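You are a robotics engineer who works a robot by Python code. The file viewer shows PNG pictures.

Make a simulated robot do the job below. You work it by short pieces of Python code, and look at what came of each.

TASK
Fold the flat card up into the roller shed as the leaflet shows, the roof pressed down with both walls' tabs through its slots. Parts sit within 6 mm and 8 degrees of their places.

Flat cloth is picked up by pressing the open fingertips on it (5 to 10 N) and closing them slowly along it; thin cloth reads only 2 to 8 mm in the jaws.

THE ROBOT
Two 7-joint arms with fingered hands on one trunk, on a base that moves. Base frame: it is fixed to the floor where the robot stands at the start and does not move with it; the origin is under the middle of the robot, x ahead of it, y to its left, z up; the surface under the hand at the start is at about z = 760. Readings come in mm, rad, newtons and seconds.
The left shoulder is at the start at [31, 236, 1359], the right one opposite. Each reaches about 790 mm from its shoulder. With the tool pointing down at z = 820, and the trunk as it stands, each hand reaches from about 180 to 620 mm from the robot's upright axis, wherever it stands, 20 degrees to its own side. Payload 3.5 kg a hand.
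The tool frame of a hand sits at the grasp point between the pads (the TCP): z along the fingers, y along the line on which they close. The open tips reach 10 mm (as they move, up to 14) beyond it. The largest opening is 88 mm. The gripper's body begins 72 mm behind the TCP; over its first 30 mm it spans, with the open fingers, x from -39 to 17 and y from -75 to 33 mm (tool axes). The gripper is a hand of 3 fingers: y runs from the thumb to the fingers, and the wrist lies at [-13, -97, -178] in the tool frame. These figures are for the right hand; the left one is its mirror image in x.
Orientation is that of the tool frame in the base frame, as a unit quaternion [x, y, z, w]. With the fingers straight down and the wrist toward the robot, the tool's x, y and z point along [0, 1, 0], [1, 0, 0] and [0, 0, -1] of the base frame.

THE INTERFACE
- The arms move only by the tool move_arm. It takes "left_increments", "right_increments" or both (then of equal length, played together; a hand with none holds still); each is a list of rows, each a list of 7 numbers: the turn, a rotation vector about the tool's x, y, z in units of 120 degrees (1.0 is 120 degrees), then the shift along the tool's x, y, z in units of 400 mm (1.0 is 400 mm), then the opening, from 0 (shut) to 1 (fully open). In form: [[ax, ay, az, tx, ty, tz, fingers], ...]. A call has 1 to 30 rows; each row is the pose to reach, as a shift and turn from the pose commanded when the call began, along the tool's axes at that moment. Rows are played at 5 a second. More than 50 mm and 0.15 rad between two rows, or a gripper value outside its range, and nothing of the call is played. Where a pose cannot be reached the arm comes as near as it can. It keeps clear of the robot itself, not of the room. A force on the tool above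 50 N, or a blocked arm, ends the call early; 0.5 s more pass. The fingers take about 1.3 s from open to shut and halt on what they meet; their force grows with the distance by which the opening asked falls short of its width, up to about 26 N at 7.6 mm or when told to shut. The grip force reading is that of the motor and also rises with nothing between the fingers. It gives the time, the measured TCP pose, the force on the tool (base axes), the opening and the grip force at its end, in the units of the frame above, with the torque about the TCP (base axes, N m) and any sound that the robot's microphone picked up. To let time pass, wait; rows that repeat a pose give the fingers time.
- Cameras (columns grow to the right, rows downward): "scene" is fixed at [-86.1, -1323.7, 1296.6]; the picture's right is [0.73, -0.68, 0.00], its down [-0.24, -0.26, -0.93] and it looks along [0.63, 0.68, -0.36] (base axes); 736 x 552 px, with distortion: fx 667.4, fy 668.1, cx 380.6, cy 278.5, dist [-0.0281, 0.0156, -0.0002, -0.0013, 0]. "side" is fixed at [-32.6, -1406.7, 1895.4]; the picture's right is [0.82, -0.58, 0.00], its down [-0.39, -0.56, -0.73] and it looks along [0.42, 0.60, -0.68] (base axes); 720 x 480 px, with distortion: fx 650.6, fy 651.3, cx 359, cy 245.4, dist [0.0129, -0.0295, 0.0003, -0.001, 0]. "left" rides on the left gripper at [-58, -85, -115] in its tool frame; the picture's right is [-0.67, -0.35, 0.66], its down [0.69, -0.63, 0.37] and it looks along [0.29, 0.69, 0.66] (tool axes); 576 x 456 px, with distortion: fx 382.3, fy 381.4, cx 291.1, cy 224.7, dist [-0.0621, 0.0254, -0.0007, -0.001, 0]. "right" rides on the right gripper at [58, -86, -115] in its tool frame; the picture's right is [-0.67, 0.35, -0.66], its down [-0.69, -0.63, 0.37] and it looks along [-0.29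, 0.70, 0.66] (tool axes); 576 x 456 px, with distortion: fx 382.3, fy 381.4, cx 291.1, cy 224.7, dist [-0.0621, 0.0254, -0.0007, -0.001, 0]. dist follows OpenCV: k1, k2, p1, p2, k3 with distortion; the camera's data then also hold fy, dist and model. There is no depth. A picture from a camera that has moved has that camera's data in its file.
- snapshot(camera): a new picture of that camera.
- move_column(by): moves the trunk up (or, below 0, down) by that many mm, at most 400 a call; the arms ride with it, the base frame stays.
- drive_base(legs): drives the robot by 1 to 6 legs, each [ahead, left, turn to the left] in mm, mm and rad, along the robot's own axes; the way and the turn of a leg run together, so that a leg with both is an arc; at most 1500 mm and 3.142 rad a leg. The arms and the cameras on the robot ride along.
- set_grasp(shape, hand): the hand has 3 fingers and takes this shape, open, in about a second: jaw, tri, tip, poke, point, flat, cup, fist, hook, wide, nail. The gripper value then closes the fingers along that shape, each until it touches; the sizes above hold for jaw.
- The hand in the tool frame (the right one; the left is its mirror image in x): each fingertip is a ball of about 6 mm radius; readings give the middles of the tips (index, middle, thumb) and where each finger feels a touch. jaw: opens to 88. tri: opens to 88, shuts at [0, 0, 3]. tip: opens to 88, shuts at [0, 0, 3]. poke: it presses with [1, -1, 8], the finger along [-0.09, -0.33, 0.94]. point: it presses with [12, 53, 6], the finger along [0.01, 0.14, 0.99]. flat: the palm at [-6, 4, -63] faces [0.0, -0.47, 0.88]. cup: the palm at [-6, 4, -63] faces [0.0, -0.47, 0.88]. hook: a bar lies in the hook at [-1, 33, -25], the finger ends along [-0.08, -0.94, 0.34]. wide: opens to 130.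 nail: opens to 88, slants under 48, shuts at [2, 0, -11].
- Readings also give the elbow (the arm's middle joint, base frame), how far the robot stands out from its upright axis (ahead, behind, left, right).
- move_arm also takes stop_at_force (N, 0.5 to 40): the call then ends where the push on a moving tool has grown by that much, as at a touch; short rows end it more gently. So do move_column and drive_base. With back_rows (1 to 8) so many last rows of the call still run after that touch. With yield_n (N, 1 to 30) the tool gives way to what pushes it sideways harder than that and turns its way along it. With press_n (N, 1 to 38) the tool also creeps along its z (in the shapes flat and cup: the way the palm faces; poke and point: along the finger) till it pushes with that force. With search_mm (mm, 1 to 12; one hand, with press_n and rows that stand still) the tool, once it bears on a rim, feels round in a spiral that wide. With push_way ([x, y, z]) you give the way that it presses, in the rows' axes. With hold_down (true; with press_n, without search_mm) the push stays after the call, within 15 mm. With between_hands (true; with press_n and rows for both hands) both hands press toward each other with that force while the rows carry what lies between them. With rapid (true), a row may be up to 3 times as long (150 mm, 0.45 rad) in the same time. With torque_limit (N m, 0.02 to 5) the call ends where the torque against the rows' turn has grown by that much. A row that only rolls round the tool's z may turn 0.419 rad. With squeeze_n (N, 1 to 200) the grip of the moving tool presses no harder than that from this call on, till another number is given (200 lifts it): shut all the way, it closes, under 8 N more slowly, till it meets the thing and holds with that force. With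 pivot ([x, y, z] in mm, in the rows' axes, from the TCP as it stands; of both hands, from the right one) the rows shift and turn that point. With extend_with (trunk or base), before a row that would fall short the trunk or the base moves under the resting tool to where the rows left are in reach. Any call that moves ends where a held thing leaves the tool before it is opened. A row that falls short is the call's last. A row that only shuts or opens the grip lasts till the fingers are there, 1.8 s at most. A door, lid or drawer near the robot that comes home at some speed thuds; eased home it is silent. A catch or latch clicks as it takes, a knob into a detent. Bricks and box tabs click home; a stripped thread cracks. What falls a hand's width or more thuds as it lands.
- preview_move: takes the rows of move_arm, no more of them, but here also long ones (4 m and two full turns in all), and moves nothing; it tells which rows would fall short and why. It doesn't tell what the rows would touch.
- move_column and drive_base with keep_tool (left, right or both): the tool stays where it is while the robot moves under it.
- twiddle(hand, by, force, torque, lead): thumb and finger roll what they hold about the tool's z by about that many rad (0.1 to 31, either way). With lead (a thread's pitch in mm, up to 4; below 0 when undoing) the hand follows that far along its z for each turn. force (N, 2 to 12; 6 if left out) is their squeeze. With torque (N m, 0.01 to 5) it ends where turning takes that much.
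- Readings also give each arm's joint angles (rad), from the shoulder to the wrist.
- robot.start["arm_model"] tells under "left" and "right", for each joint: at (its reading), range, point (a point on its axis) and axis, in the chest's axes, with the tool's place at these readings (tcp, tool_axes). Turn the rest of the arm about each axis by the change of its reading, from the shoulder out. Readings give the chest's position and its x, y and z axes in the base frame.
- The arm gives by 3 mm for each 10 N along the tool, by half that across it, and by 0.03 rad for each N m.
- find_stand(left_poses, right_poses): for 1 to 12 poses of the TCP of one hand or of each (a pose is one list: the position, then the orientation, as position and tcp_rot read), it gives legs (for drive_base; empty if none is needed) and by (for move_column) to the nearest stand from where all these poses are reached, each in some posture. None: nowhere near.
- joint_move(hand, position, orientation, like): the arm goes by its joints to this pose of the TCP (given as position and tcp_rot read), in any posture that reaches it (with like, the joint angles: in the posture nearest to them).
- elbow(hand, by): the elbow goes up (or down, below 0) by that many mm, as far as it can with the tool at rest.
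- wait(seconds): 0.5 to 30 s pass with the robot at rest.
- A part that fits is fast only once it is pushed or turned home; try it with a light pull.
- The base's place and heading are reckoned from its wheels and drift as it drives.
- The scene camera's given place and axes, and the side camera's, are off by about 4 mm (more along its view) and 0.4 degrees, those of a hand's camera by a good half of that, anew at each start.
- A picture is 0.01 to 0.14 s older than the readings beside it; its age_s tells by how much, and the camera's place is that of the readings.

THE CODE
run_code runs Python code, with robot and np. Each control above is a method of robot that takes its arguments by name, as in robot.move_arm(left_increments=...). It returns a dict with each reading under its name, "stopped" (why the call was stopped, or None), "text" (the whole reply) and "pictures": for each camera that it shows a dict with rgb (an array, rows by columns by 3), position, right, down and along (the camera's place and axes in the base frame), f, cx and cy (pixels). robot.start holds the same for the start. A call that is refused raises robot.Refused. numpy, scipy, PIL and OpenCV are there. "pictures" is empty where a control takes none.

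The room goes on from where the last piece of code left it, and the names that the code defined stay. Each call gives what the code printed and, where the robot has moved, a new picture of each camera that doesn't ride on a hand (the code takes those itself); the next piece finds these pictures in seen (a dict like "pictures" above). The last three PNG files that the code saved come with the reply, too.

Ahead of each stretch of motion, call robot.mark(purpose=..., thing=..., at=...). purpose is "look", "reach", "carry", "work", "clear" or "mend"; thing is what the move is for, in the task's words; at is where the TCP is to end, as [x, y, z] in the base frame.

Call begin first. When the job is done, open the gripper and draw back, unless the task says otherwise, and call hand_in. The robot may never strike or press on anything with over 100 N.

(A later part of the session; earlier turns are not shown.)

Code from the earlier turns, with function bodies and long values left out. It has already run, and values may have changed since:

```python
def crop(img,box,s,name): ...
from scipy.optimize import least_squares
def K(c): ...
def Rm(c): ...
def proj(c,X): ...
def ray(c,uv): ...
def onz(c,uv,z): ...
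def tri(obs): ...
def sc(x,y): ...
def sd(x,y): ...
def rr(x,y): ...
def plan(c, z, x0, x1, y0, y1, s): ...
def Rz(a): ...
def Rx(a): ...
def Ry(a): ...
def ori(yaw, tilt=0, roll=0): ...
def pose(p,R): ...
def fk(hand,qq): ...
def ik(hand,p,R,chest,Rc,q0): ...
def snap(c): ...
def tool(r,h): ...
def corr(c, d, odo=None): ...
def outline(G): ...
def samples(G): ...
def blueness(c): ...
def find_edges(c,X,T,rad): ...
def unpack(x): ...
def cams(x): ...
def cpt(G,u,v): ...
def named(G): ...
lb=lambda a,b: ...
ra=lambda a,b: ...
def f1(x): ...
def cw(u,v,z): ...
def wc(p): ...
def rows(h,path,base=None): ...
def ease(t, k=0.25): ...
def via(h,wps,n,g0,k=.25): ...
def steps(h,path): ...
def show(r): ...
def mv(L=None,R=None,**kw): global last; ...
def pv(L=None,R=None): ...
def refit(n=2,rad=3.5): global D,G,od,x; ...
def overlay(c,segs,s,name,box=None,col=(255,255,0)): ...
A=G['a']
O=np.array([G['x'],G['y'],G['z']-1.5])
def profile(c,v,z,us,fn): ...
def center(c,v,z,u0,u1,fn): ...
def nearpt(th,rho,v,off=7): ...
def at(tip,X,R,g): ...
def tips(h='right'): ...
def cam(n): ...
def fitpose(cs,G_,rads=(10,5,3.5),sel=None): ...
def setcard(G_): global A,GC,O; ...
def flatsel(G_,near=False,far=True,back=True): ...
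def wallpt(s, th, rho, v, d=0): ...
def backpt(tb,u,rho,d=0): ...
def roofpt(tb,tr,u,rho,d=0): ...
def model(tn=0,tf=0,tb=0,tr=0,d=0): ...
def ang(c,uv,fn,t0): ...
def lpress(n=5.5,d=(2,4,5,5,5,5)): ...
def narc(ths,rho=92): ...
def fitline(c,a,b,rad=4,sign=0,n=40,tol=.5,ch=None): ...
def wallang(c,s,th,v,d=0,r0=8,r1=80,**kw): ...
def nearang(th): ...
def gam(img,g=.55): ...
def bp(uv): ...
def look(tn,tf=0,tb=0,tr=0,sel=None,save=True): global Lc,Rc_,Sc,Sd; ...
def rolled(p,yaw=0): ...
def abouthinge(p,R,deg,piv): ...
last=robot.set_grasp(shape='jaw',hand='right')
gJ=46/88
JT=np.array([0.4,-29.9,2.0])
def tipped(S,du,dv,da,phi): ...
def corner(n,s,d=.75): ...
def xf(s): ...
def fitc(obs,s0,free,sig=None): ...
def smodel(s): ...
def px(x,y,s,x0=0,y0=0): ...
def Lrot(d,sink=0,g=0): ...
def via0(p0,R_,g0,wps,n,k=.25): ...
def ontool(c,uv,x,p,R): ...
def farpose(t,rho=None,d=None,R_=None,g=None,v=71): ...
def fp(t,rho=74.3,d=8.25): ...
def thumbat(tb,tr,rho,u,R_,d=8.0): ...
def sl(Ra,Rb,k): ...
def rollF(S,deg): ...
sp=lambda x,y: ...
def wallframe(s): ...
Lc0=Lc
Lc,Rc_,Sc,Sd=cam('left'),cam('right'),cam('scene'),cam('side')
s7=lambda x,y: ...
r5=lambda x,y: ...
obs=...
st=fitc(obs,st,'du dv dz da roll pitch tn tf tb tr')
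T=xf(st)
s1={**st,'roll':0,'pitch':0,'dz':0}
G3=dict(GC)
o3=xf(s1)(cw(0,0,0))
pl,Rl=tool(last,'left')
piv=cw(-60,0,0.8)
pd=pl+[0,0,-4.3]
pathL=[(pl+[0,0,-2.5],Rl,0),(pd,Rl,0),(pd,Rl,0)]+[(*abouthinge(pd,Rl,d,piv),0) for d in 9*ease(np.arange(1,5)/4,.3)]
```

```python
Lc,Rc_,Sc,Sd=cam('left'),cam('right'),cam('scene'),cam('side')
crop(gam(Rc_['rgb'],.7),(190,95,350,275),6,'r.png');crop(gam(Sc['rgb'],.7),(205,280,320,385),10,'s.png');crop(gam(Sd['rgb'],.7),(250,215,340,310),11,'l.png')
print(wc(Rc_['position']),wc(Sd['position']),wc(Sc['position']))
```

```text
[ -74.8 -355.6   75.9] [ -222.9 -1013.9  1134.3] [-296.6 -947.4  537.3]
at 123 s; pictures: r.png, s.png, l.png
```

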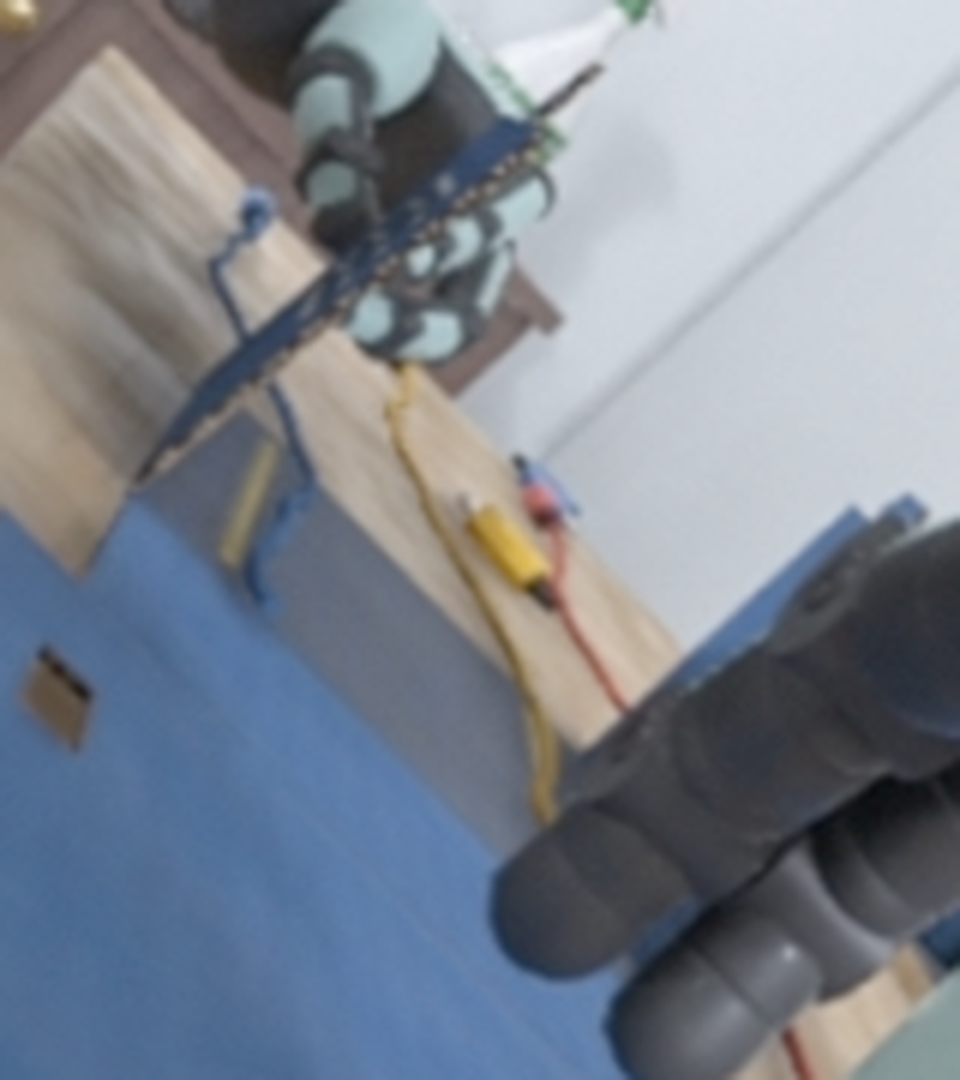

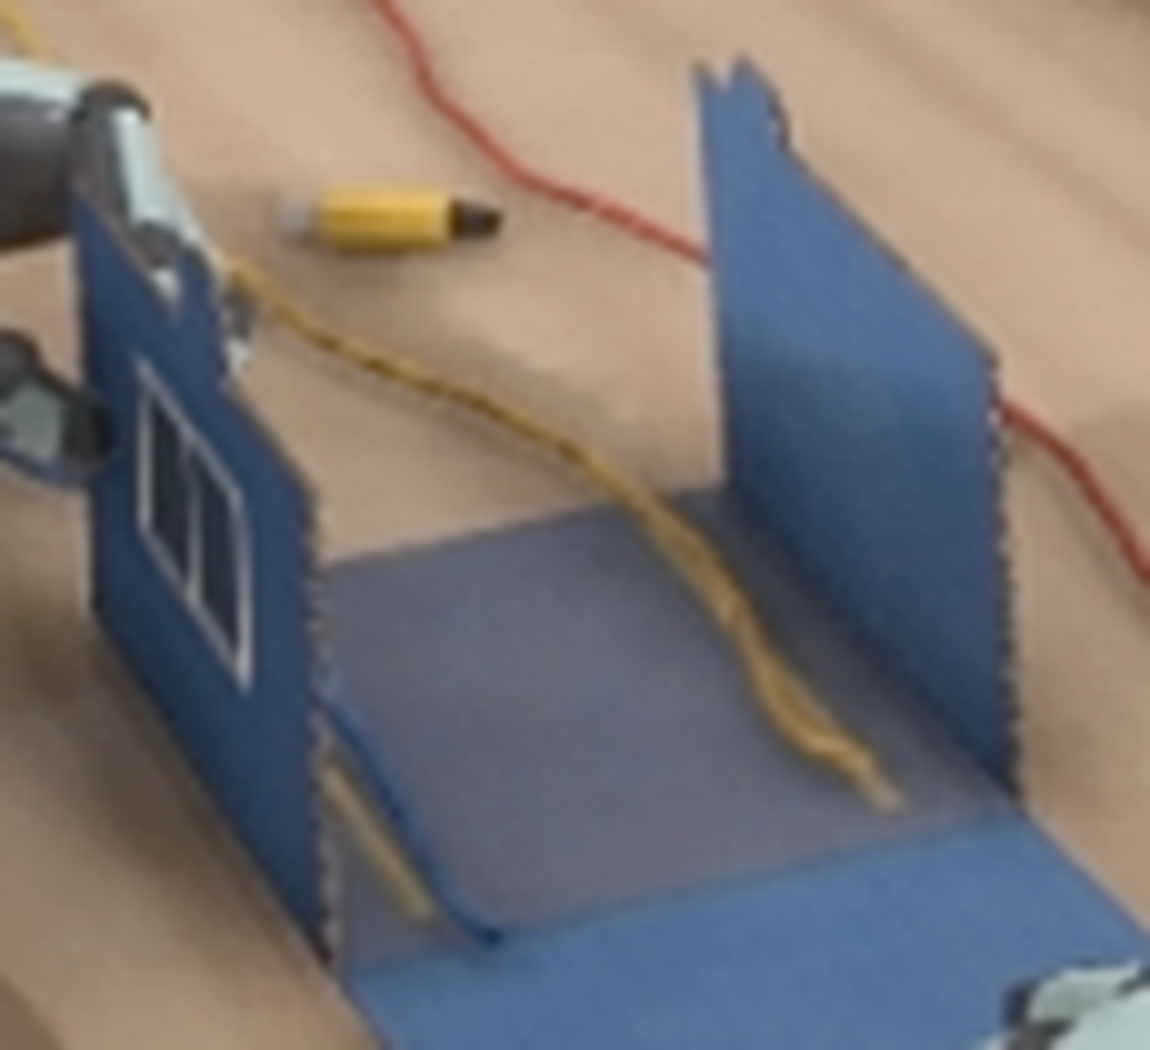

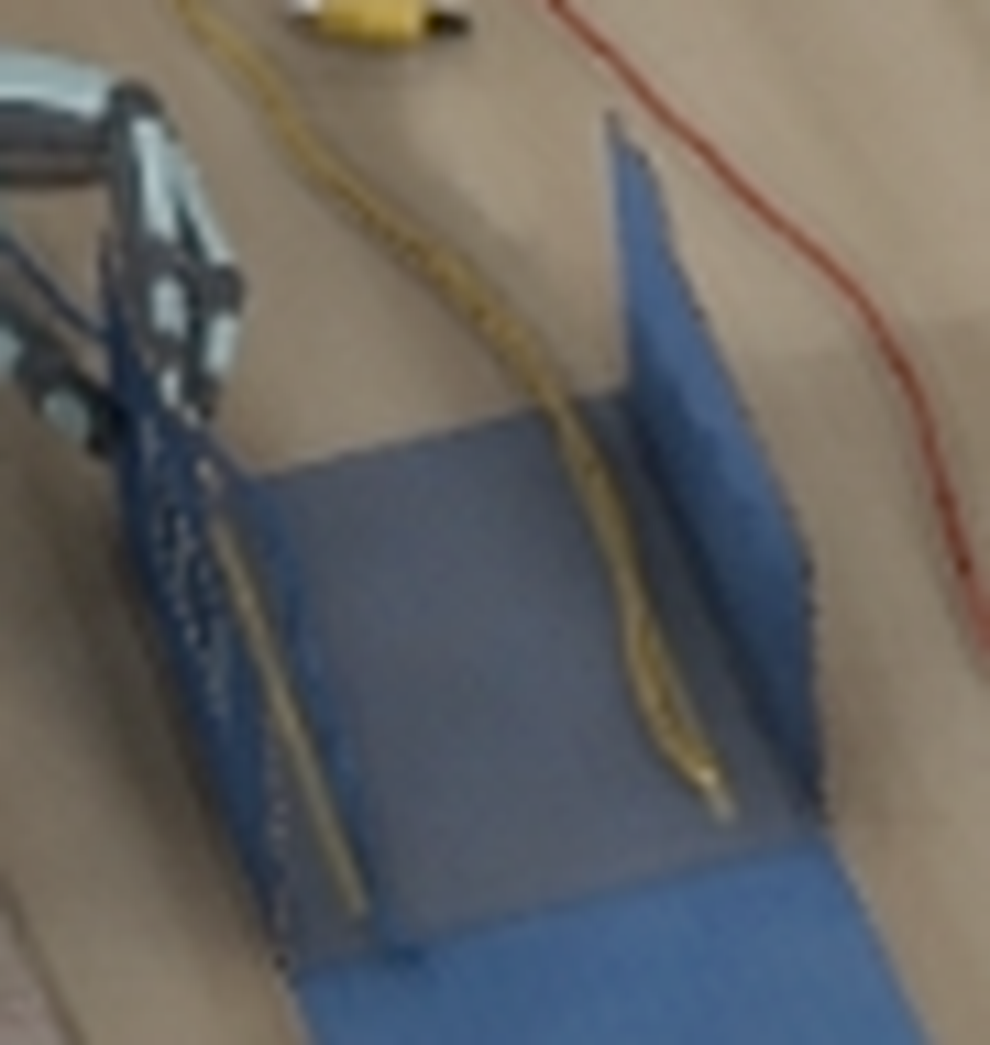

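```python
def wa(c,s,th,v,d,sign,rad=3,r0=6,r1=80):
    try: return [float(x) for x in wallang(c,s,th,v,d=d,r0=r0,r1=r1,rad=rad,sign=sign,tol=.3)]
    except Exception as e: return None
def walls(tn=91.3,tf=91):
    L_,g_=GC['L'],GC['g']
    for nm,c,s,th,v,d in[('S far front',Sc,1,tf,L_,0),('S far back',Sc,1,tf,g_,1.8),('D far front',Sd,1,tf,L_,0),('S near front',Sc,-1,tn,L_,1.8),('S near back',Sc,-1,tn,g_,0),('R near back',Rc_,-1,tn,g_,0),('L near front',Lc,-1,tn,L_,0)]:
        print(nm,wa(c,s,th,v,d,1),wa(c,s,th,v,d,-1))
walls(92.5,90.3)
s10=lambda x,y:px(x,y,10,205,280);r6=lambda x,y:px(x,y,6,190,95)
obs=[(Sc,'fFT',s10(694,62),0),(Sc,'fFB',s10(727,487),0),(Sc,'fBT',s10(998,362),1.8),(Sc,'fBB',s10(1022,800),1.8),(Sc,'nFT',s10(74,192),1.8),(Sc,'nFB',s10(95,618),1.8),(Sc,'nBT',s10(312,498),.5),(Sc,'nBB',s10(335,970),.9),
(Rc_,'nBB',r6(135,487),.9),(Rc_,'nBT',r6(541,136),.9),(Rc_,'fFT',r6(855,505),0),(Rc_,'rnE',px(303,521,2.2),0)]
st=fitc(obs,dict(tn=92,tf=90,tb=4,tr=2),'du dv da tn tf tb')
```

```text
S far front [90.91, 64.5, 23.0, 38.0] [90.79, 60.4, 40.0, 40.0]
S far back [90.59, 61.04, 36.0, 40.0] [90.21, 56.63, 12.0, 25.0]
D far front [91.16, 65.8, 25.0, 40.0] [90.69, 60.51, 40.0, 40.0]
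S near front [89.97, -62.92, 17.0, 28.0] [92.8, -59.56, 31.0, 39.0]
S near back [92.55, -60.0, 30.0, 40.0] [94.53, -57.25, 15.0, 29.0]
R near back [95.59, -61.15, 17.0, 40.0] [94.13, -58.68, 13.0, 21.0]
L near front [94.03, -59.9, 13.0, 38.0] [92.33, -57.28, 13.0, 35.0]
{'du': 1.24, 'dv': -0.24, 'da': -0.09, 'tn': 92.4, 'tf': 91.43, 'tb': 4.15}
[('fFT', [-0.3, 0.1]), ('fFB', [0.1, -0.2]), ('fBT', [-0.1, -0.8]), ('fBB', [0.7, 1.3]), ('nFT', [-0.5, -1.9]), ('nFB', [-0.3, -0.2]), ('nBT', [0.1, -0.6]), ('nBB', [-0.5, 0.6]), ('nBB', [-0.5, 1.3]), ('nBT', [2.1, -0.9]), ('fFT', [0.4, -0.1]), ('rnE', [-0.0, -0.0])]
at 123 s; pictures: none, as the robot has not moved
```

```python
s1={**st,'roll':0,'pitch':0,'dz':0}
G3=dict(GC);o3=xf(s1)(cw(0,0,0));G3.update(x=o3[0],y=o3[1],a=A+s1['da']);setcard(G3);print(O,A,tips('right'))
pr,RT=tool(last,'right');uT=-17
keys=[(12,10,151,10),(25,22,146,8.5),(45,36,140,8.2),(62,43,137,8.2),(76,48,135,8.2)]
up=via('right',[thumbat(a,b,c,uT,RT,d) for a,b,c,d in keys],20,gJ,k=.2)
for q,Q,g in up:
    t=wc(q+Q@JT);print(t,round(np.hypot(t[1],t[2]),1))
print(steps('right',up));print(robot.preview_move(right_increments=rows('right',up))['text'])
more=up[1::2]+[thumbat(a,b,c,uT,RT,8.2) for a,b,c in[(90,52,133),(91,60,135),(91,70,137),(91,80,138),(91,91,139)]]
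print(robot.preview_move(right_increments=rows('right',more))['text'])
```

```text
[ 449.7 -493.9  759.6] -15.544909768803864 [array([ -21. , -189.9,   43.3]), array([  -8.4, -189.7,   43.1]), array([ -16.5, -239. ,   10.6])]
[ -16.6 -238.8   13.7] 239.2
[ -16.7 -237.9   23.2] 239.0
[ -16.8 -235.3   38.6] 238.4
[ -16.9 -230.2   59.3] 237.7
[ -17.1 -222.4   82. ] 237.0
[ -17.1 -210.4  104.3] 234.8
[ -17.  -195.7  125. ] 232.2
[ -17.  -179.9  142.6] 229.6
[ -17.  -161.8  159.1] 226.9
[ -17.  -141.3  174.6] 224.6
[ -17.  -119.3  187.7] 222.4
[-17.  -96.7 197.2] 219.6
[-17.  -73.7 203.1] 216.1
[-17.  -49.3 208. ] 213.8
[-17.  -24.4 211. ] 212.4
[-17.   -0.1 210.9] 210.9
[-17.   21.1 207.9] 209.0
[-17.   36.3 204.4] 207.5
[-17.   45.4 201.7] 206.8
[-17.   48.4 200.8] 206.5
[25.684, 0.0]
every row is in reach
right fingertips at the last pose, as now bent (base frame): [[455.0, -394.0, 991.0], [468.0, -397.0, 991.0], [447.0, -442.0, 959.0]]
every row is in reach
right fingertips at the last pose, as now bent (base frame): [[480.0, -305.0, 880.0], [493.0, -309.0, 880.0], [472.0, -354.0, 847.0]]
at 123 s; pictures: scene, side
```

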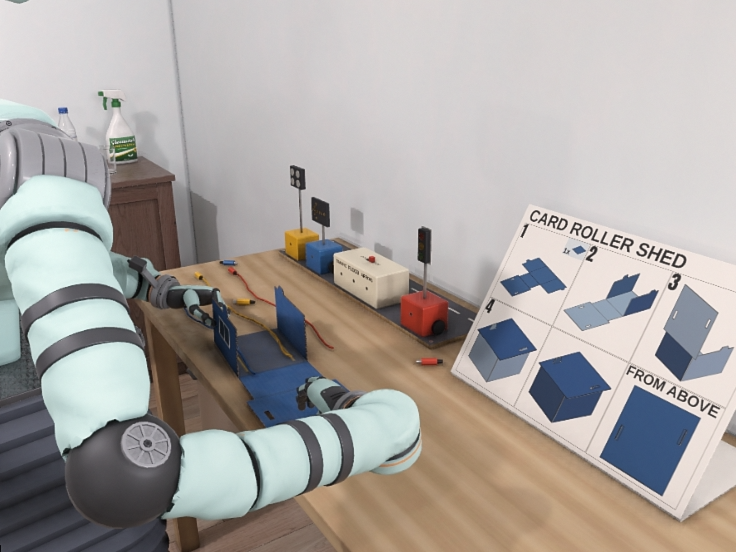

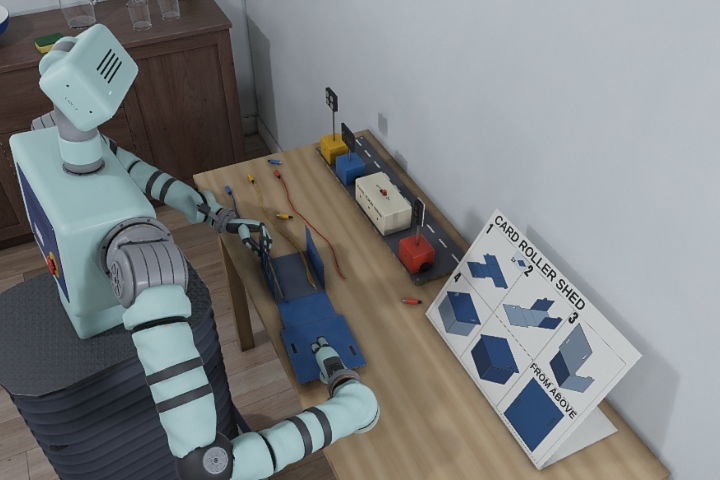

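```python
robot.mark(purpose='work',thing='back wall',at=[float(x) for x in up[-1][0]])
mv(R=up)
print(tips('left'),tips('right'))
look(92.5,90.7,76,48)
overlay(Sd,model(92.5,90.7,76,48),5,'s.png',(200,150,420,370))
```

```text
t 127.9 stopped None
left card [-56.4 134.2  45.9] F [0.4, -1.6, 4.4] T [-0.04, 0.04, 0.01] w 0.0 7.6 [[-3.4, 3.4, 4.2], [9.4, 3.3, 2.3], [-0.1, -7.0, 2.0]] elbow [212.7, 65.4, 945.4]
right card [-17.3  73.3 217.7] F [-0.2, -0.1, 0.4] T [-0.03, 0.02, 0.0] w 49.4 0.0 [[4.0, 29.2, 3.4], [-8.6, 29.1, 3.5], [-0.8, -29.6, 3.3]] elbow [281.6, -840.3, 1001.0]
left_still pressing with: 4
left_touch: [[-5.1, -0.6, 2.9], [8.0, -1.1, 2.5], [0.2, -3.5, 1.7]]
left_joint angles: [0.387, 0.873, -0.991, 1.957, 0.857, -0.045, 1.136]
right_touch: [-, -, [0.0, -27.0, 7.6]]
right_joint angles: [0.656, 0.955, -0.609, 2.269, 1.602, -0.724, -0.087]
right joints allow a turn about the tool's z of: [0.873, -4.363]
[array([-52.6, 129.4,  47.7]), array([-52.8, 135.9,  36.5]), array([-63.1, 131.7,  45. ])] [array([-21.7,  99.1, 231.6]), array([ -9.1,  99.3, 231.5]), array([-16.2,  50.9, 198.1])]
at 128 s; pictures: scene, side, l.png, r.png, s.png
```

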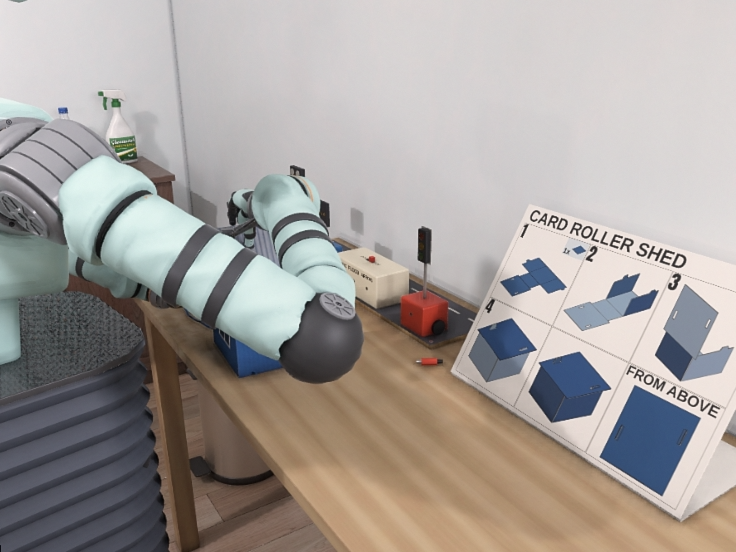

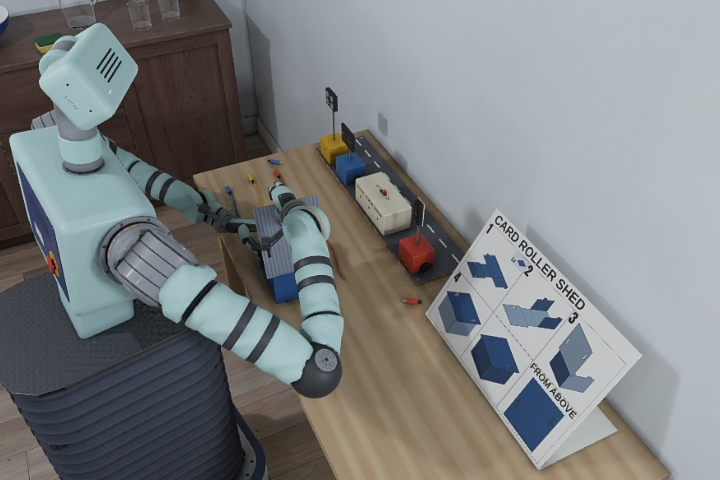

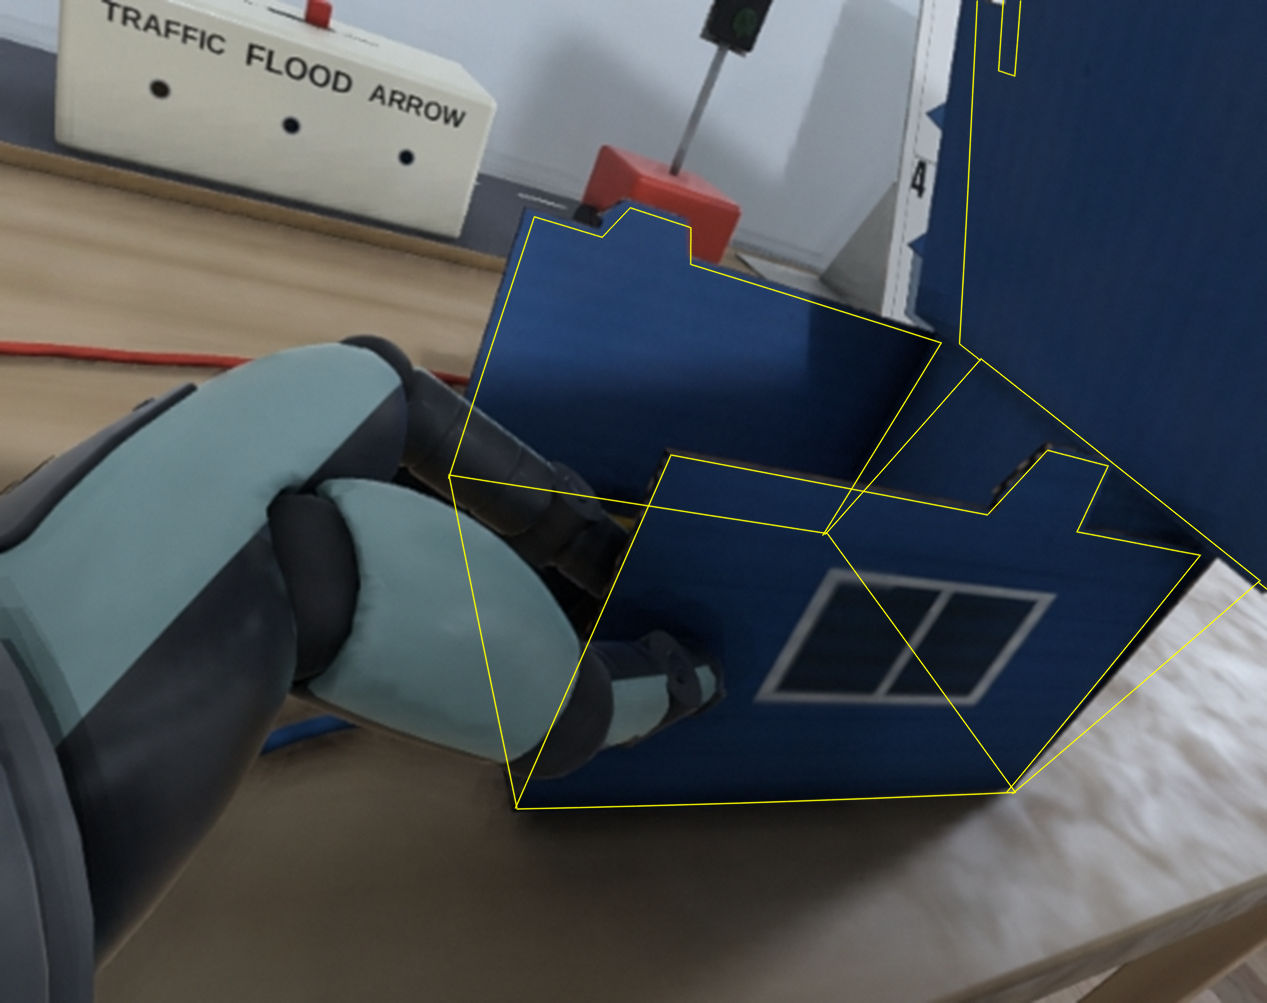

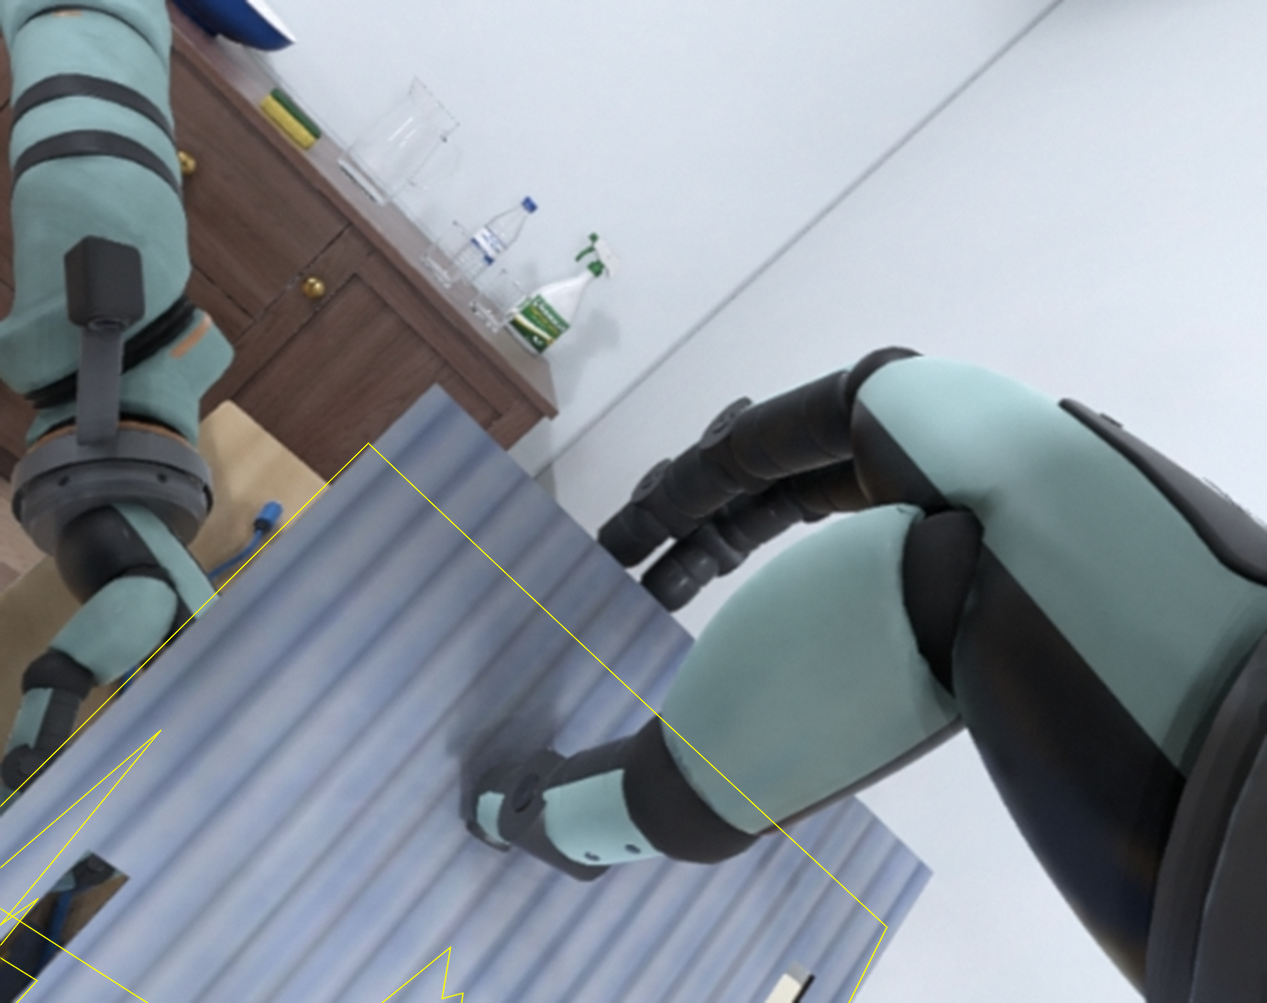

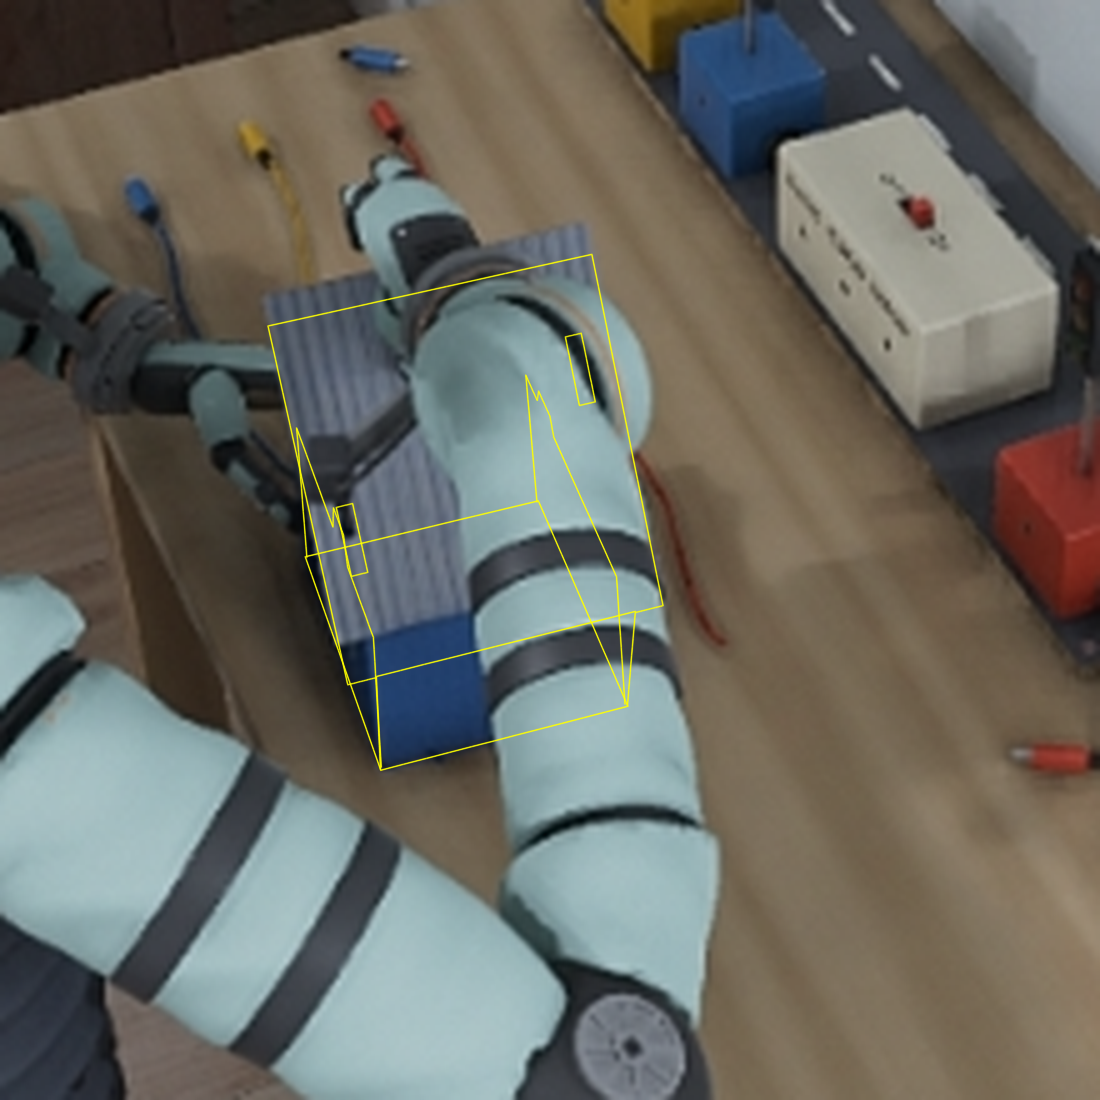

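```python
d5=lambda x,y:px(x,y,5,200,150);p22=lambda x,y:px(x,y,2.2)
obs=[(Rc_,'rnE',p22(437,383),1.8),(Rc_,'rfE',p22(933,874),1.8),(Sd,'rnE',d5(262,297),1.8),(Sd,'rfE',d5(586,223),1.8),(Sd,'rnC',d5(340,645),1.8),(Sd,'bnB',d5(381,770),1.8),
(Lc,'nFB',p22(516,811),1.2),(Lc,'nFT',p22(668,449),0),(Lc,'fFT',p22(526,208),0),(Lc,'bnB',p22(1017,792),1.8),(Lc,'bnT',p22(1217,558),1.8),(Lc,'rfC',p22(912,315),0),(Lc,'ntB',p22(1106,463),.75)]
st=fitc(obs,dict(tn=92,tf=90.7,tb=90,tr=28),'du dv da tn tb tr')
T=xf(st);th=tool(last,'right')[0]+tool(last,'right')[1]@np.array(last['right_fingertips'][2])
o=least_squares(lambda y:T(roofpt(st['tb'],st['tr'],*y))-th,[0,120,8]);print('thumb on roof u,rho,d',o.x)
overlay(Lc,smodel(st),2,'l.png');overlay(Rc_,smodel(st),2,'r.png');overlay(Sc,smodel(st),7,'s.png',(190,240,340,390))
```

```text
{'du': 0.35, 'dv': 0.13, 'da': 0.37, 'tn': 92.9, 'tb': 91.84, 'tr': 24.48}
[('rnE', [-0.7, 0.2]), ('rfE', [0.1, 0.3]), ('rnE', [0.4, -0.4]), ('rfE', [0.6, -0.1]), ('rnC', [-0.6, -0.2]), ('bnB', [0.5, 0.3]), ('nFB', [-0.4, 0.3]), ('nFT', [-0.0, 1.2]), ('fFT', [2.0, 3.2]), ('bnB', [-1.8, -1.0]), ('bnT', [-1.4, 1.3]), ('rfC', [-0.1, 2.1]), ('ntB', [-0.7, 0.0])]
thumb on roof u,rho,d [-17.  120.6   7.2]
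at 128 s; pictures: l.png, r.png, s.png
```

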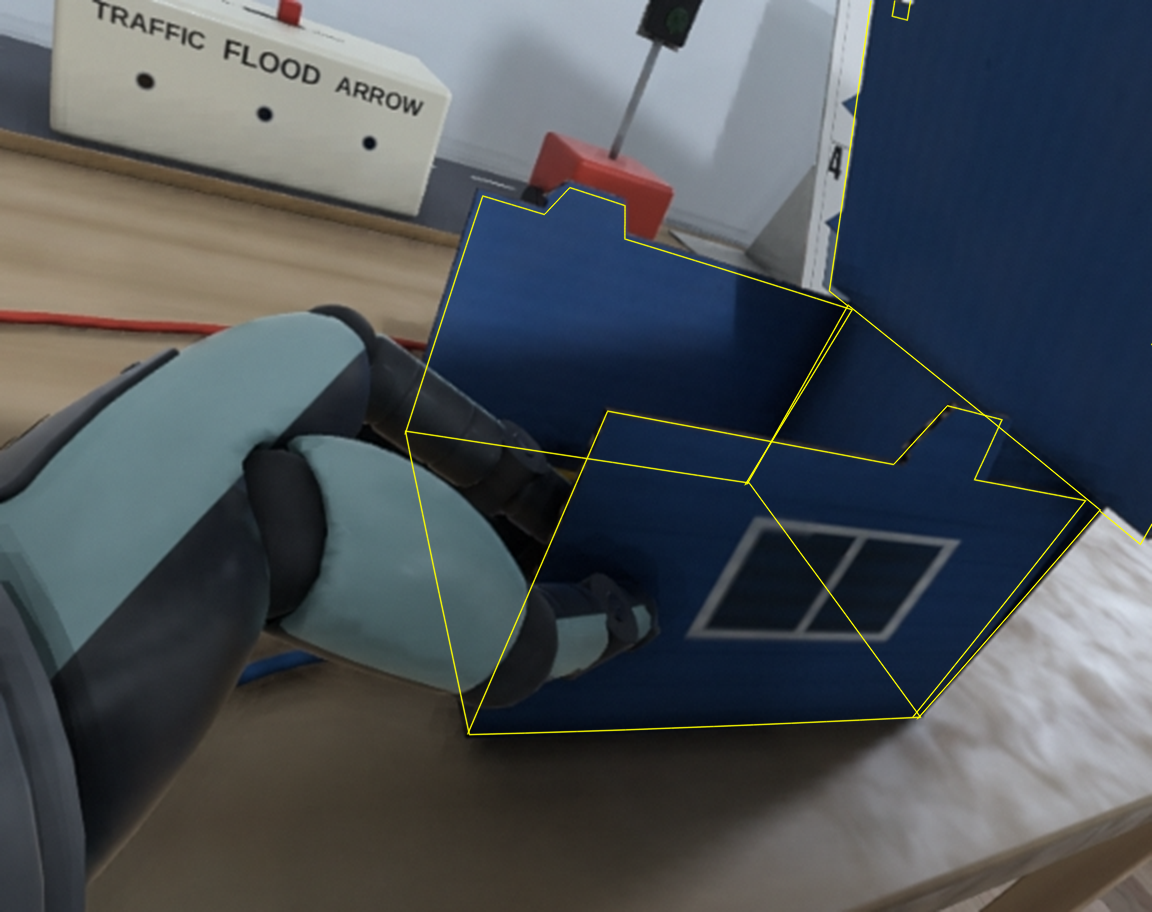

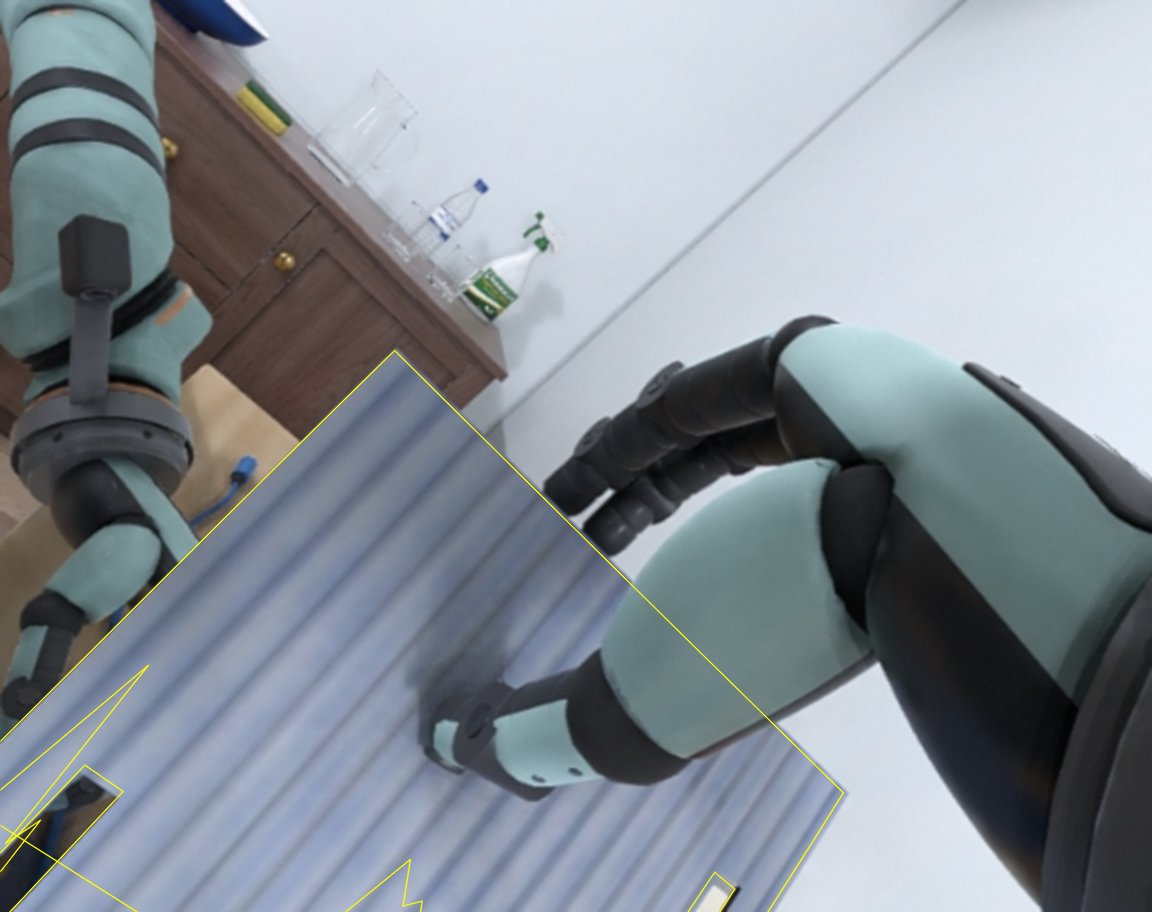

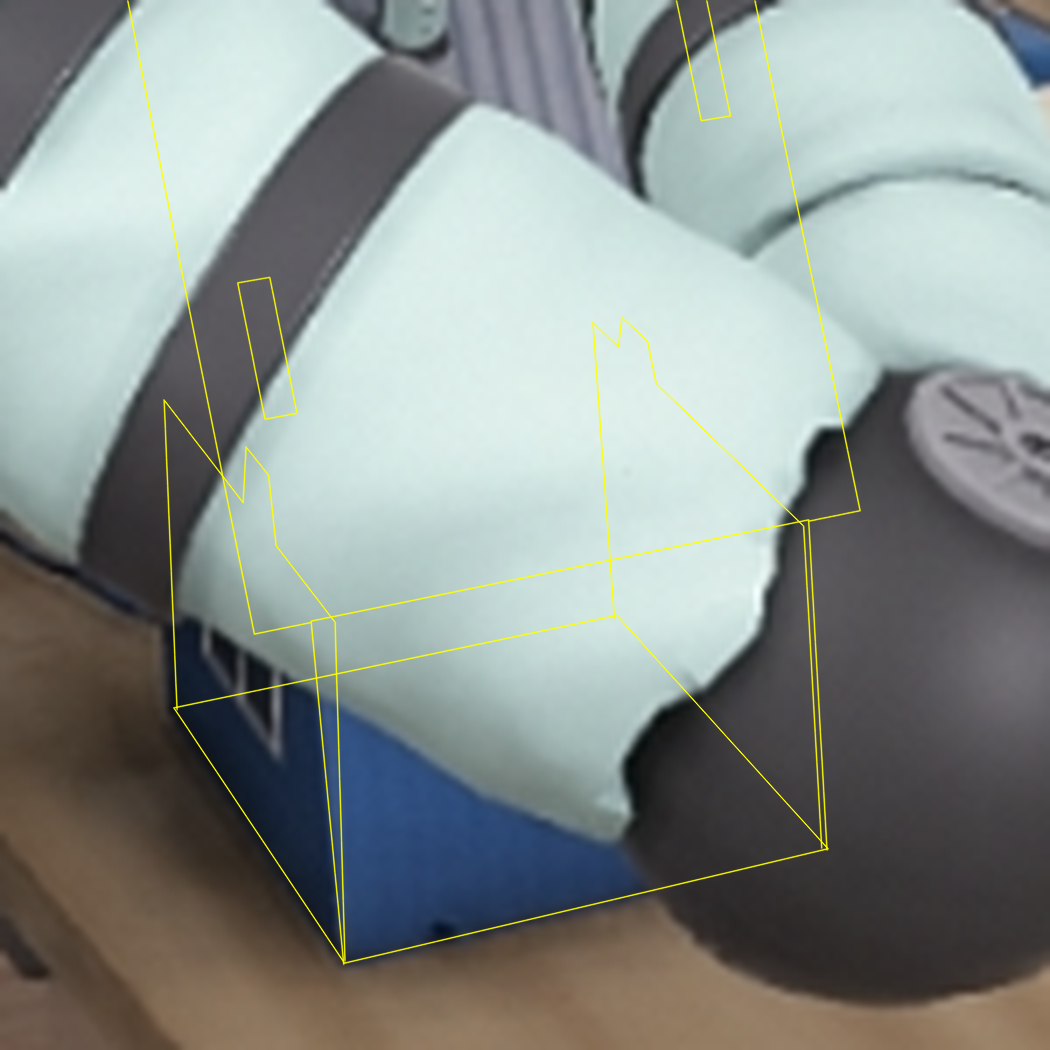

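```python
s1={**st,'roll':0,'pitch':0,'dz':0}
G3=dict(GC);o3=xf(s1)(cw(0,0,0));G3.update(x=o3[0],y=o3[1],a=A+s1['da']);setcard(G3);print(O,A)
JT2=np.array([-0.8,-29.6,3.3]);pr,RT=tool(last,'right')
def th2(tr,rho=121,d=7.2,tb=91.8,u=-17): return at(JT2,roofpt(tb,tr,u,rho,d),RT,gJ)
trs=24.5+(66-24.5)*ease(np.arange(1,10)/9,.25)
dn=[th2(t,np.interp(t,[24.5,66],[120.6,120])) for t in trs]
pl,Rl=tool(last,'left');piv=cw(-60,0,0.8)
pathL=[(*abouthinge(pl,Rl,d,piv),0) for d in (.5,1.1,1.6)];pathL+=[pathL[-1]]*(len(dn)-3)
robot.mark(purpose='work',thing='roof',at=[float(x) for x in dn[-1][0]])
mv(pathL,dn)
print(tips('left'),tips('right'))
look(91.3,90.7,91.8,66)
overlay(Sd,model(91.3,90.7,91.8,66),6,'s.png',(200,170,380,330))
```

```text
[ 451.  -493.7  759.6] -15.172589873669448
t 130.2 stopped None
left card [-57.1 134.7  46.4] F [1.1, 0.4, 3.4] T [-0.02, 0.0, 0.01] w 0.0 8.0 [[-3.4, 3.4, 4.2], [9.4, 3.3, 2.3], [-0.1, -7.0, 2.0]] elbow [208.5, 64.9, 944.4]
right card [-18.4 133.5 158.9] F [-0.5, 0.0, 0.4] T [-0.01, -0.01, -0.01] w 46.2 0.1 [[4.0, 29.2, 3.4], [-8.6, 29.1, 3.5], [-0.7, -29.6, 2.8]] elbow [296.1, -786.0, 954.0]
left_touch: [[-5.1, -1.5, 3.8], [8.6, -1.0, 2.8], [0.2, -3.2, 1.7]]
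left_joint angles: [0.375, 0.873, -0.99, 1.958, 0.838, -0.021, 1.115]
right_touch: [-, -, [2.4, -32.5, 9.6]]
right_joint angles: [0.67, 0.719, -0.761, 2.091, 1.391, -0.698, -0.12]
left joints allow a turn about the tool's z of: [6.283, -1.745]
right joints allow a turn about the tool's z of: [1.396, -6.283]
[array([-53.3, 129.9,  48.3]), array([-53.3, 136.3,  37.1]), array([-63.8, 132.2,  45.3])] [array([-22.7, 159.3, 172.8]), array([-10.1, 159.4, 172.7]), array([-17.4, 110.8, 139.7])]
at 130 s; pictures: scene, side, l.png, r.png, s.png
```

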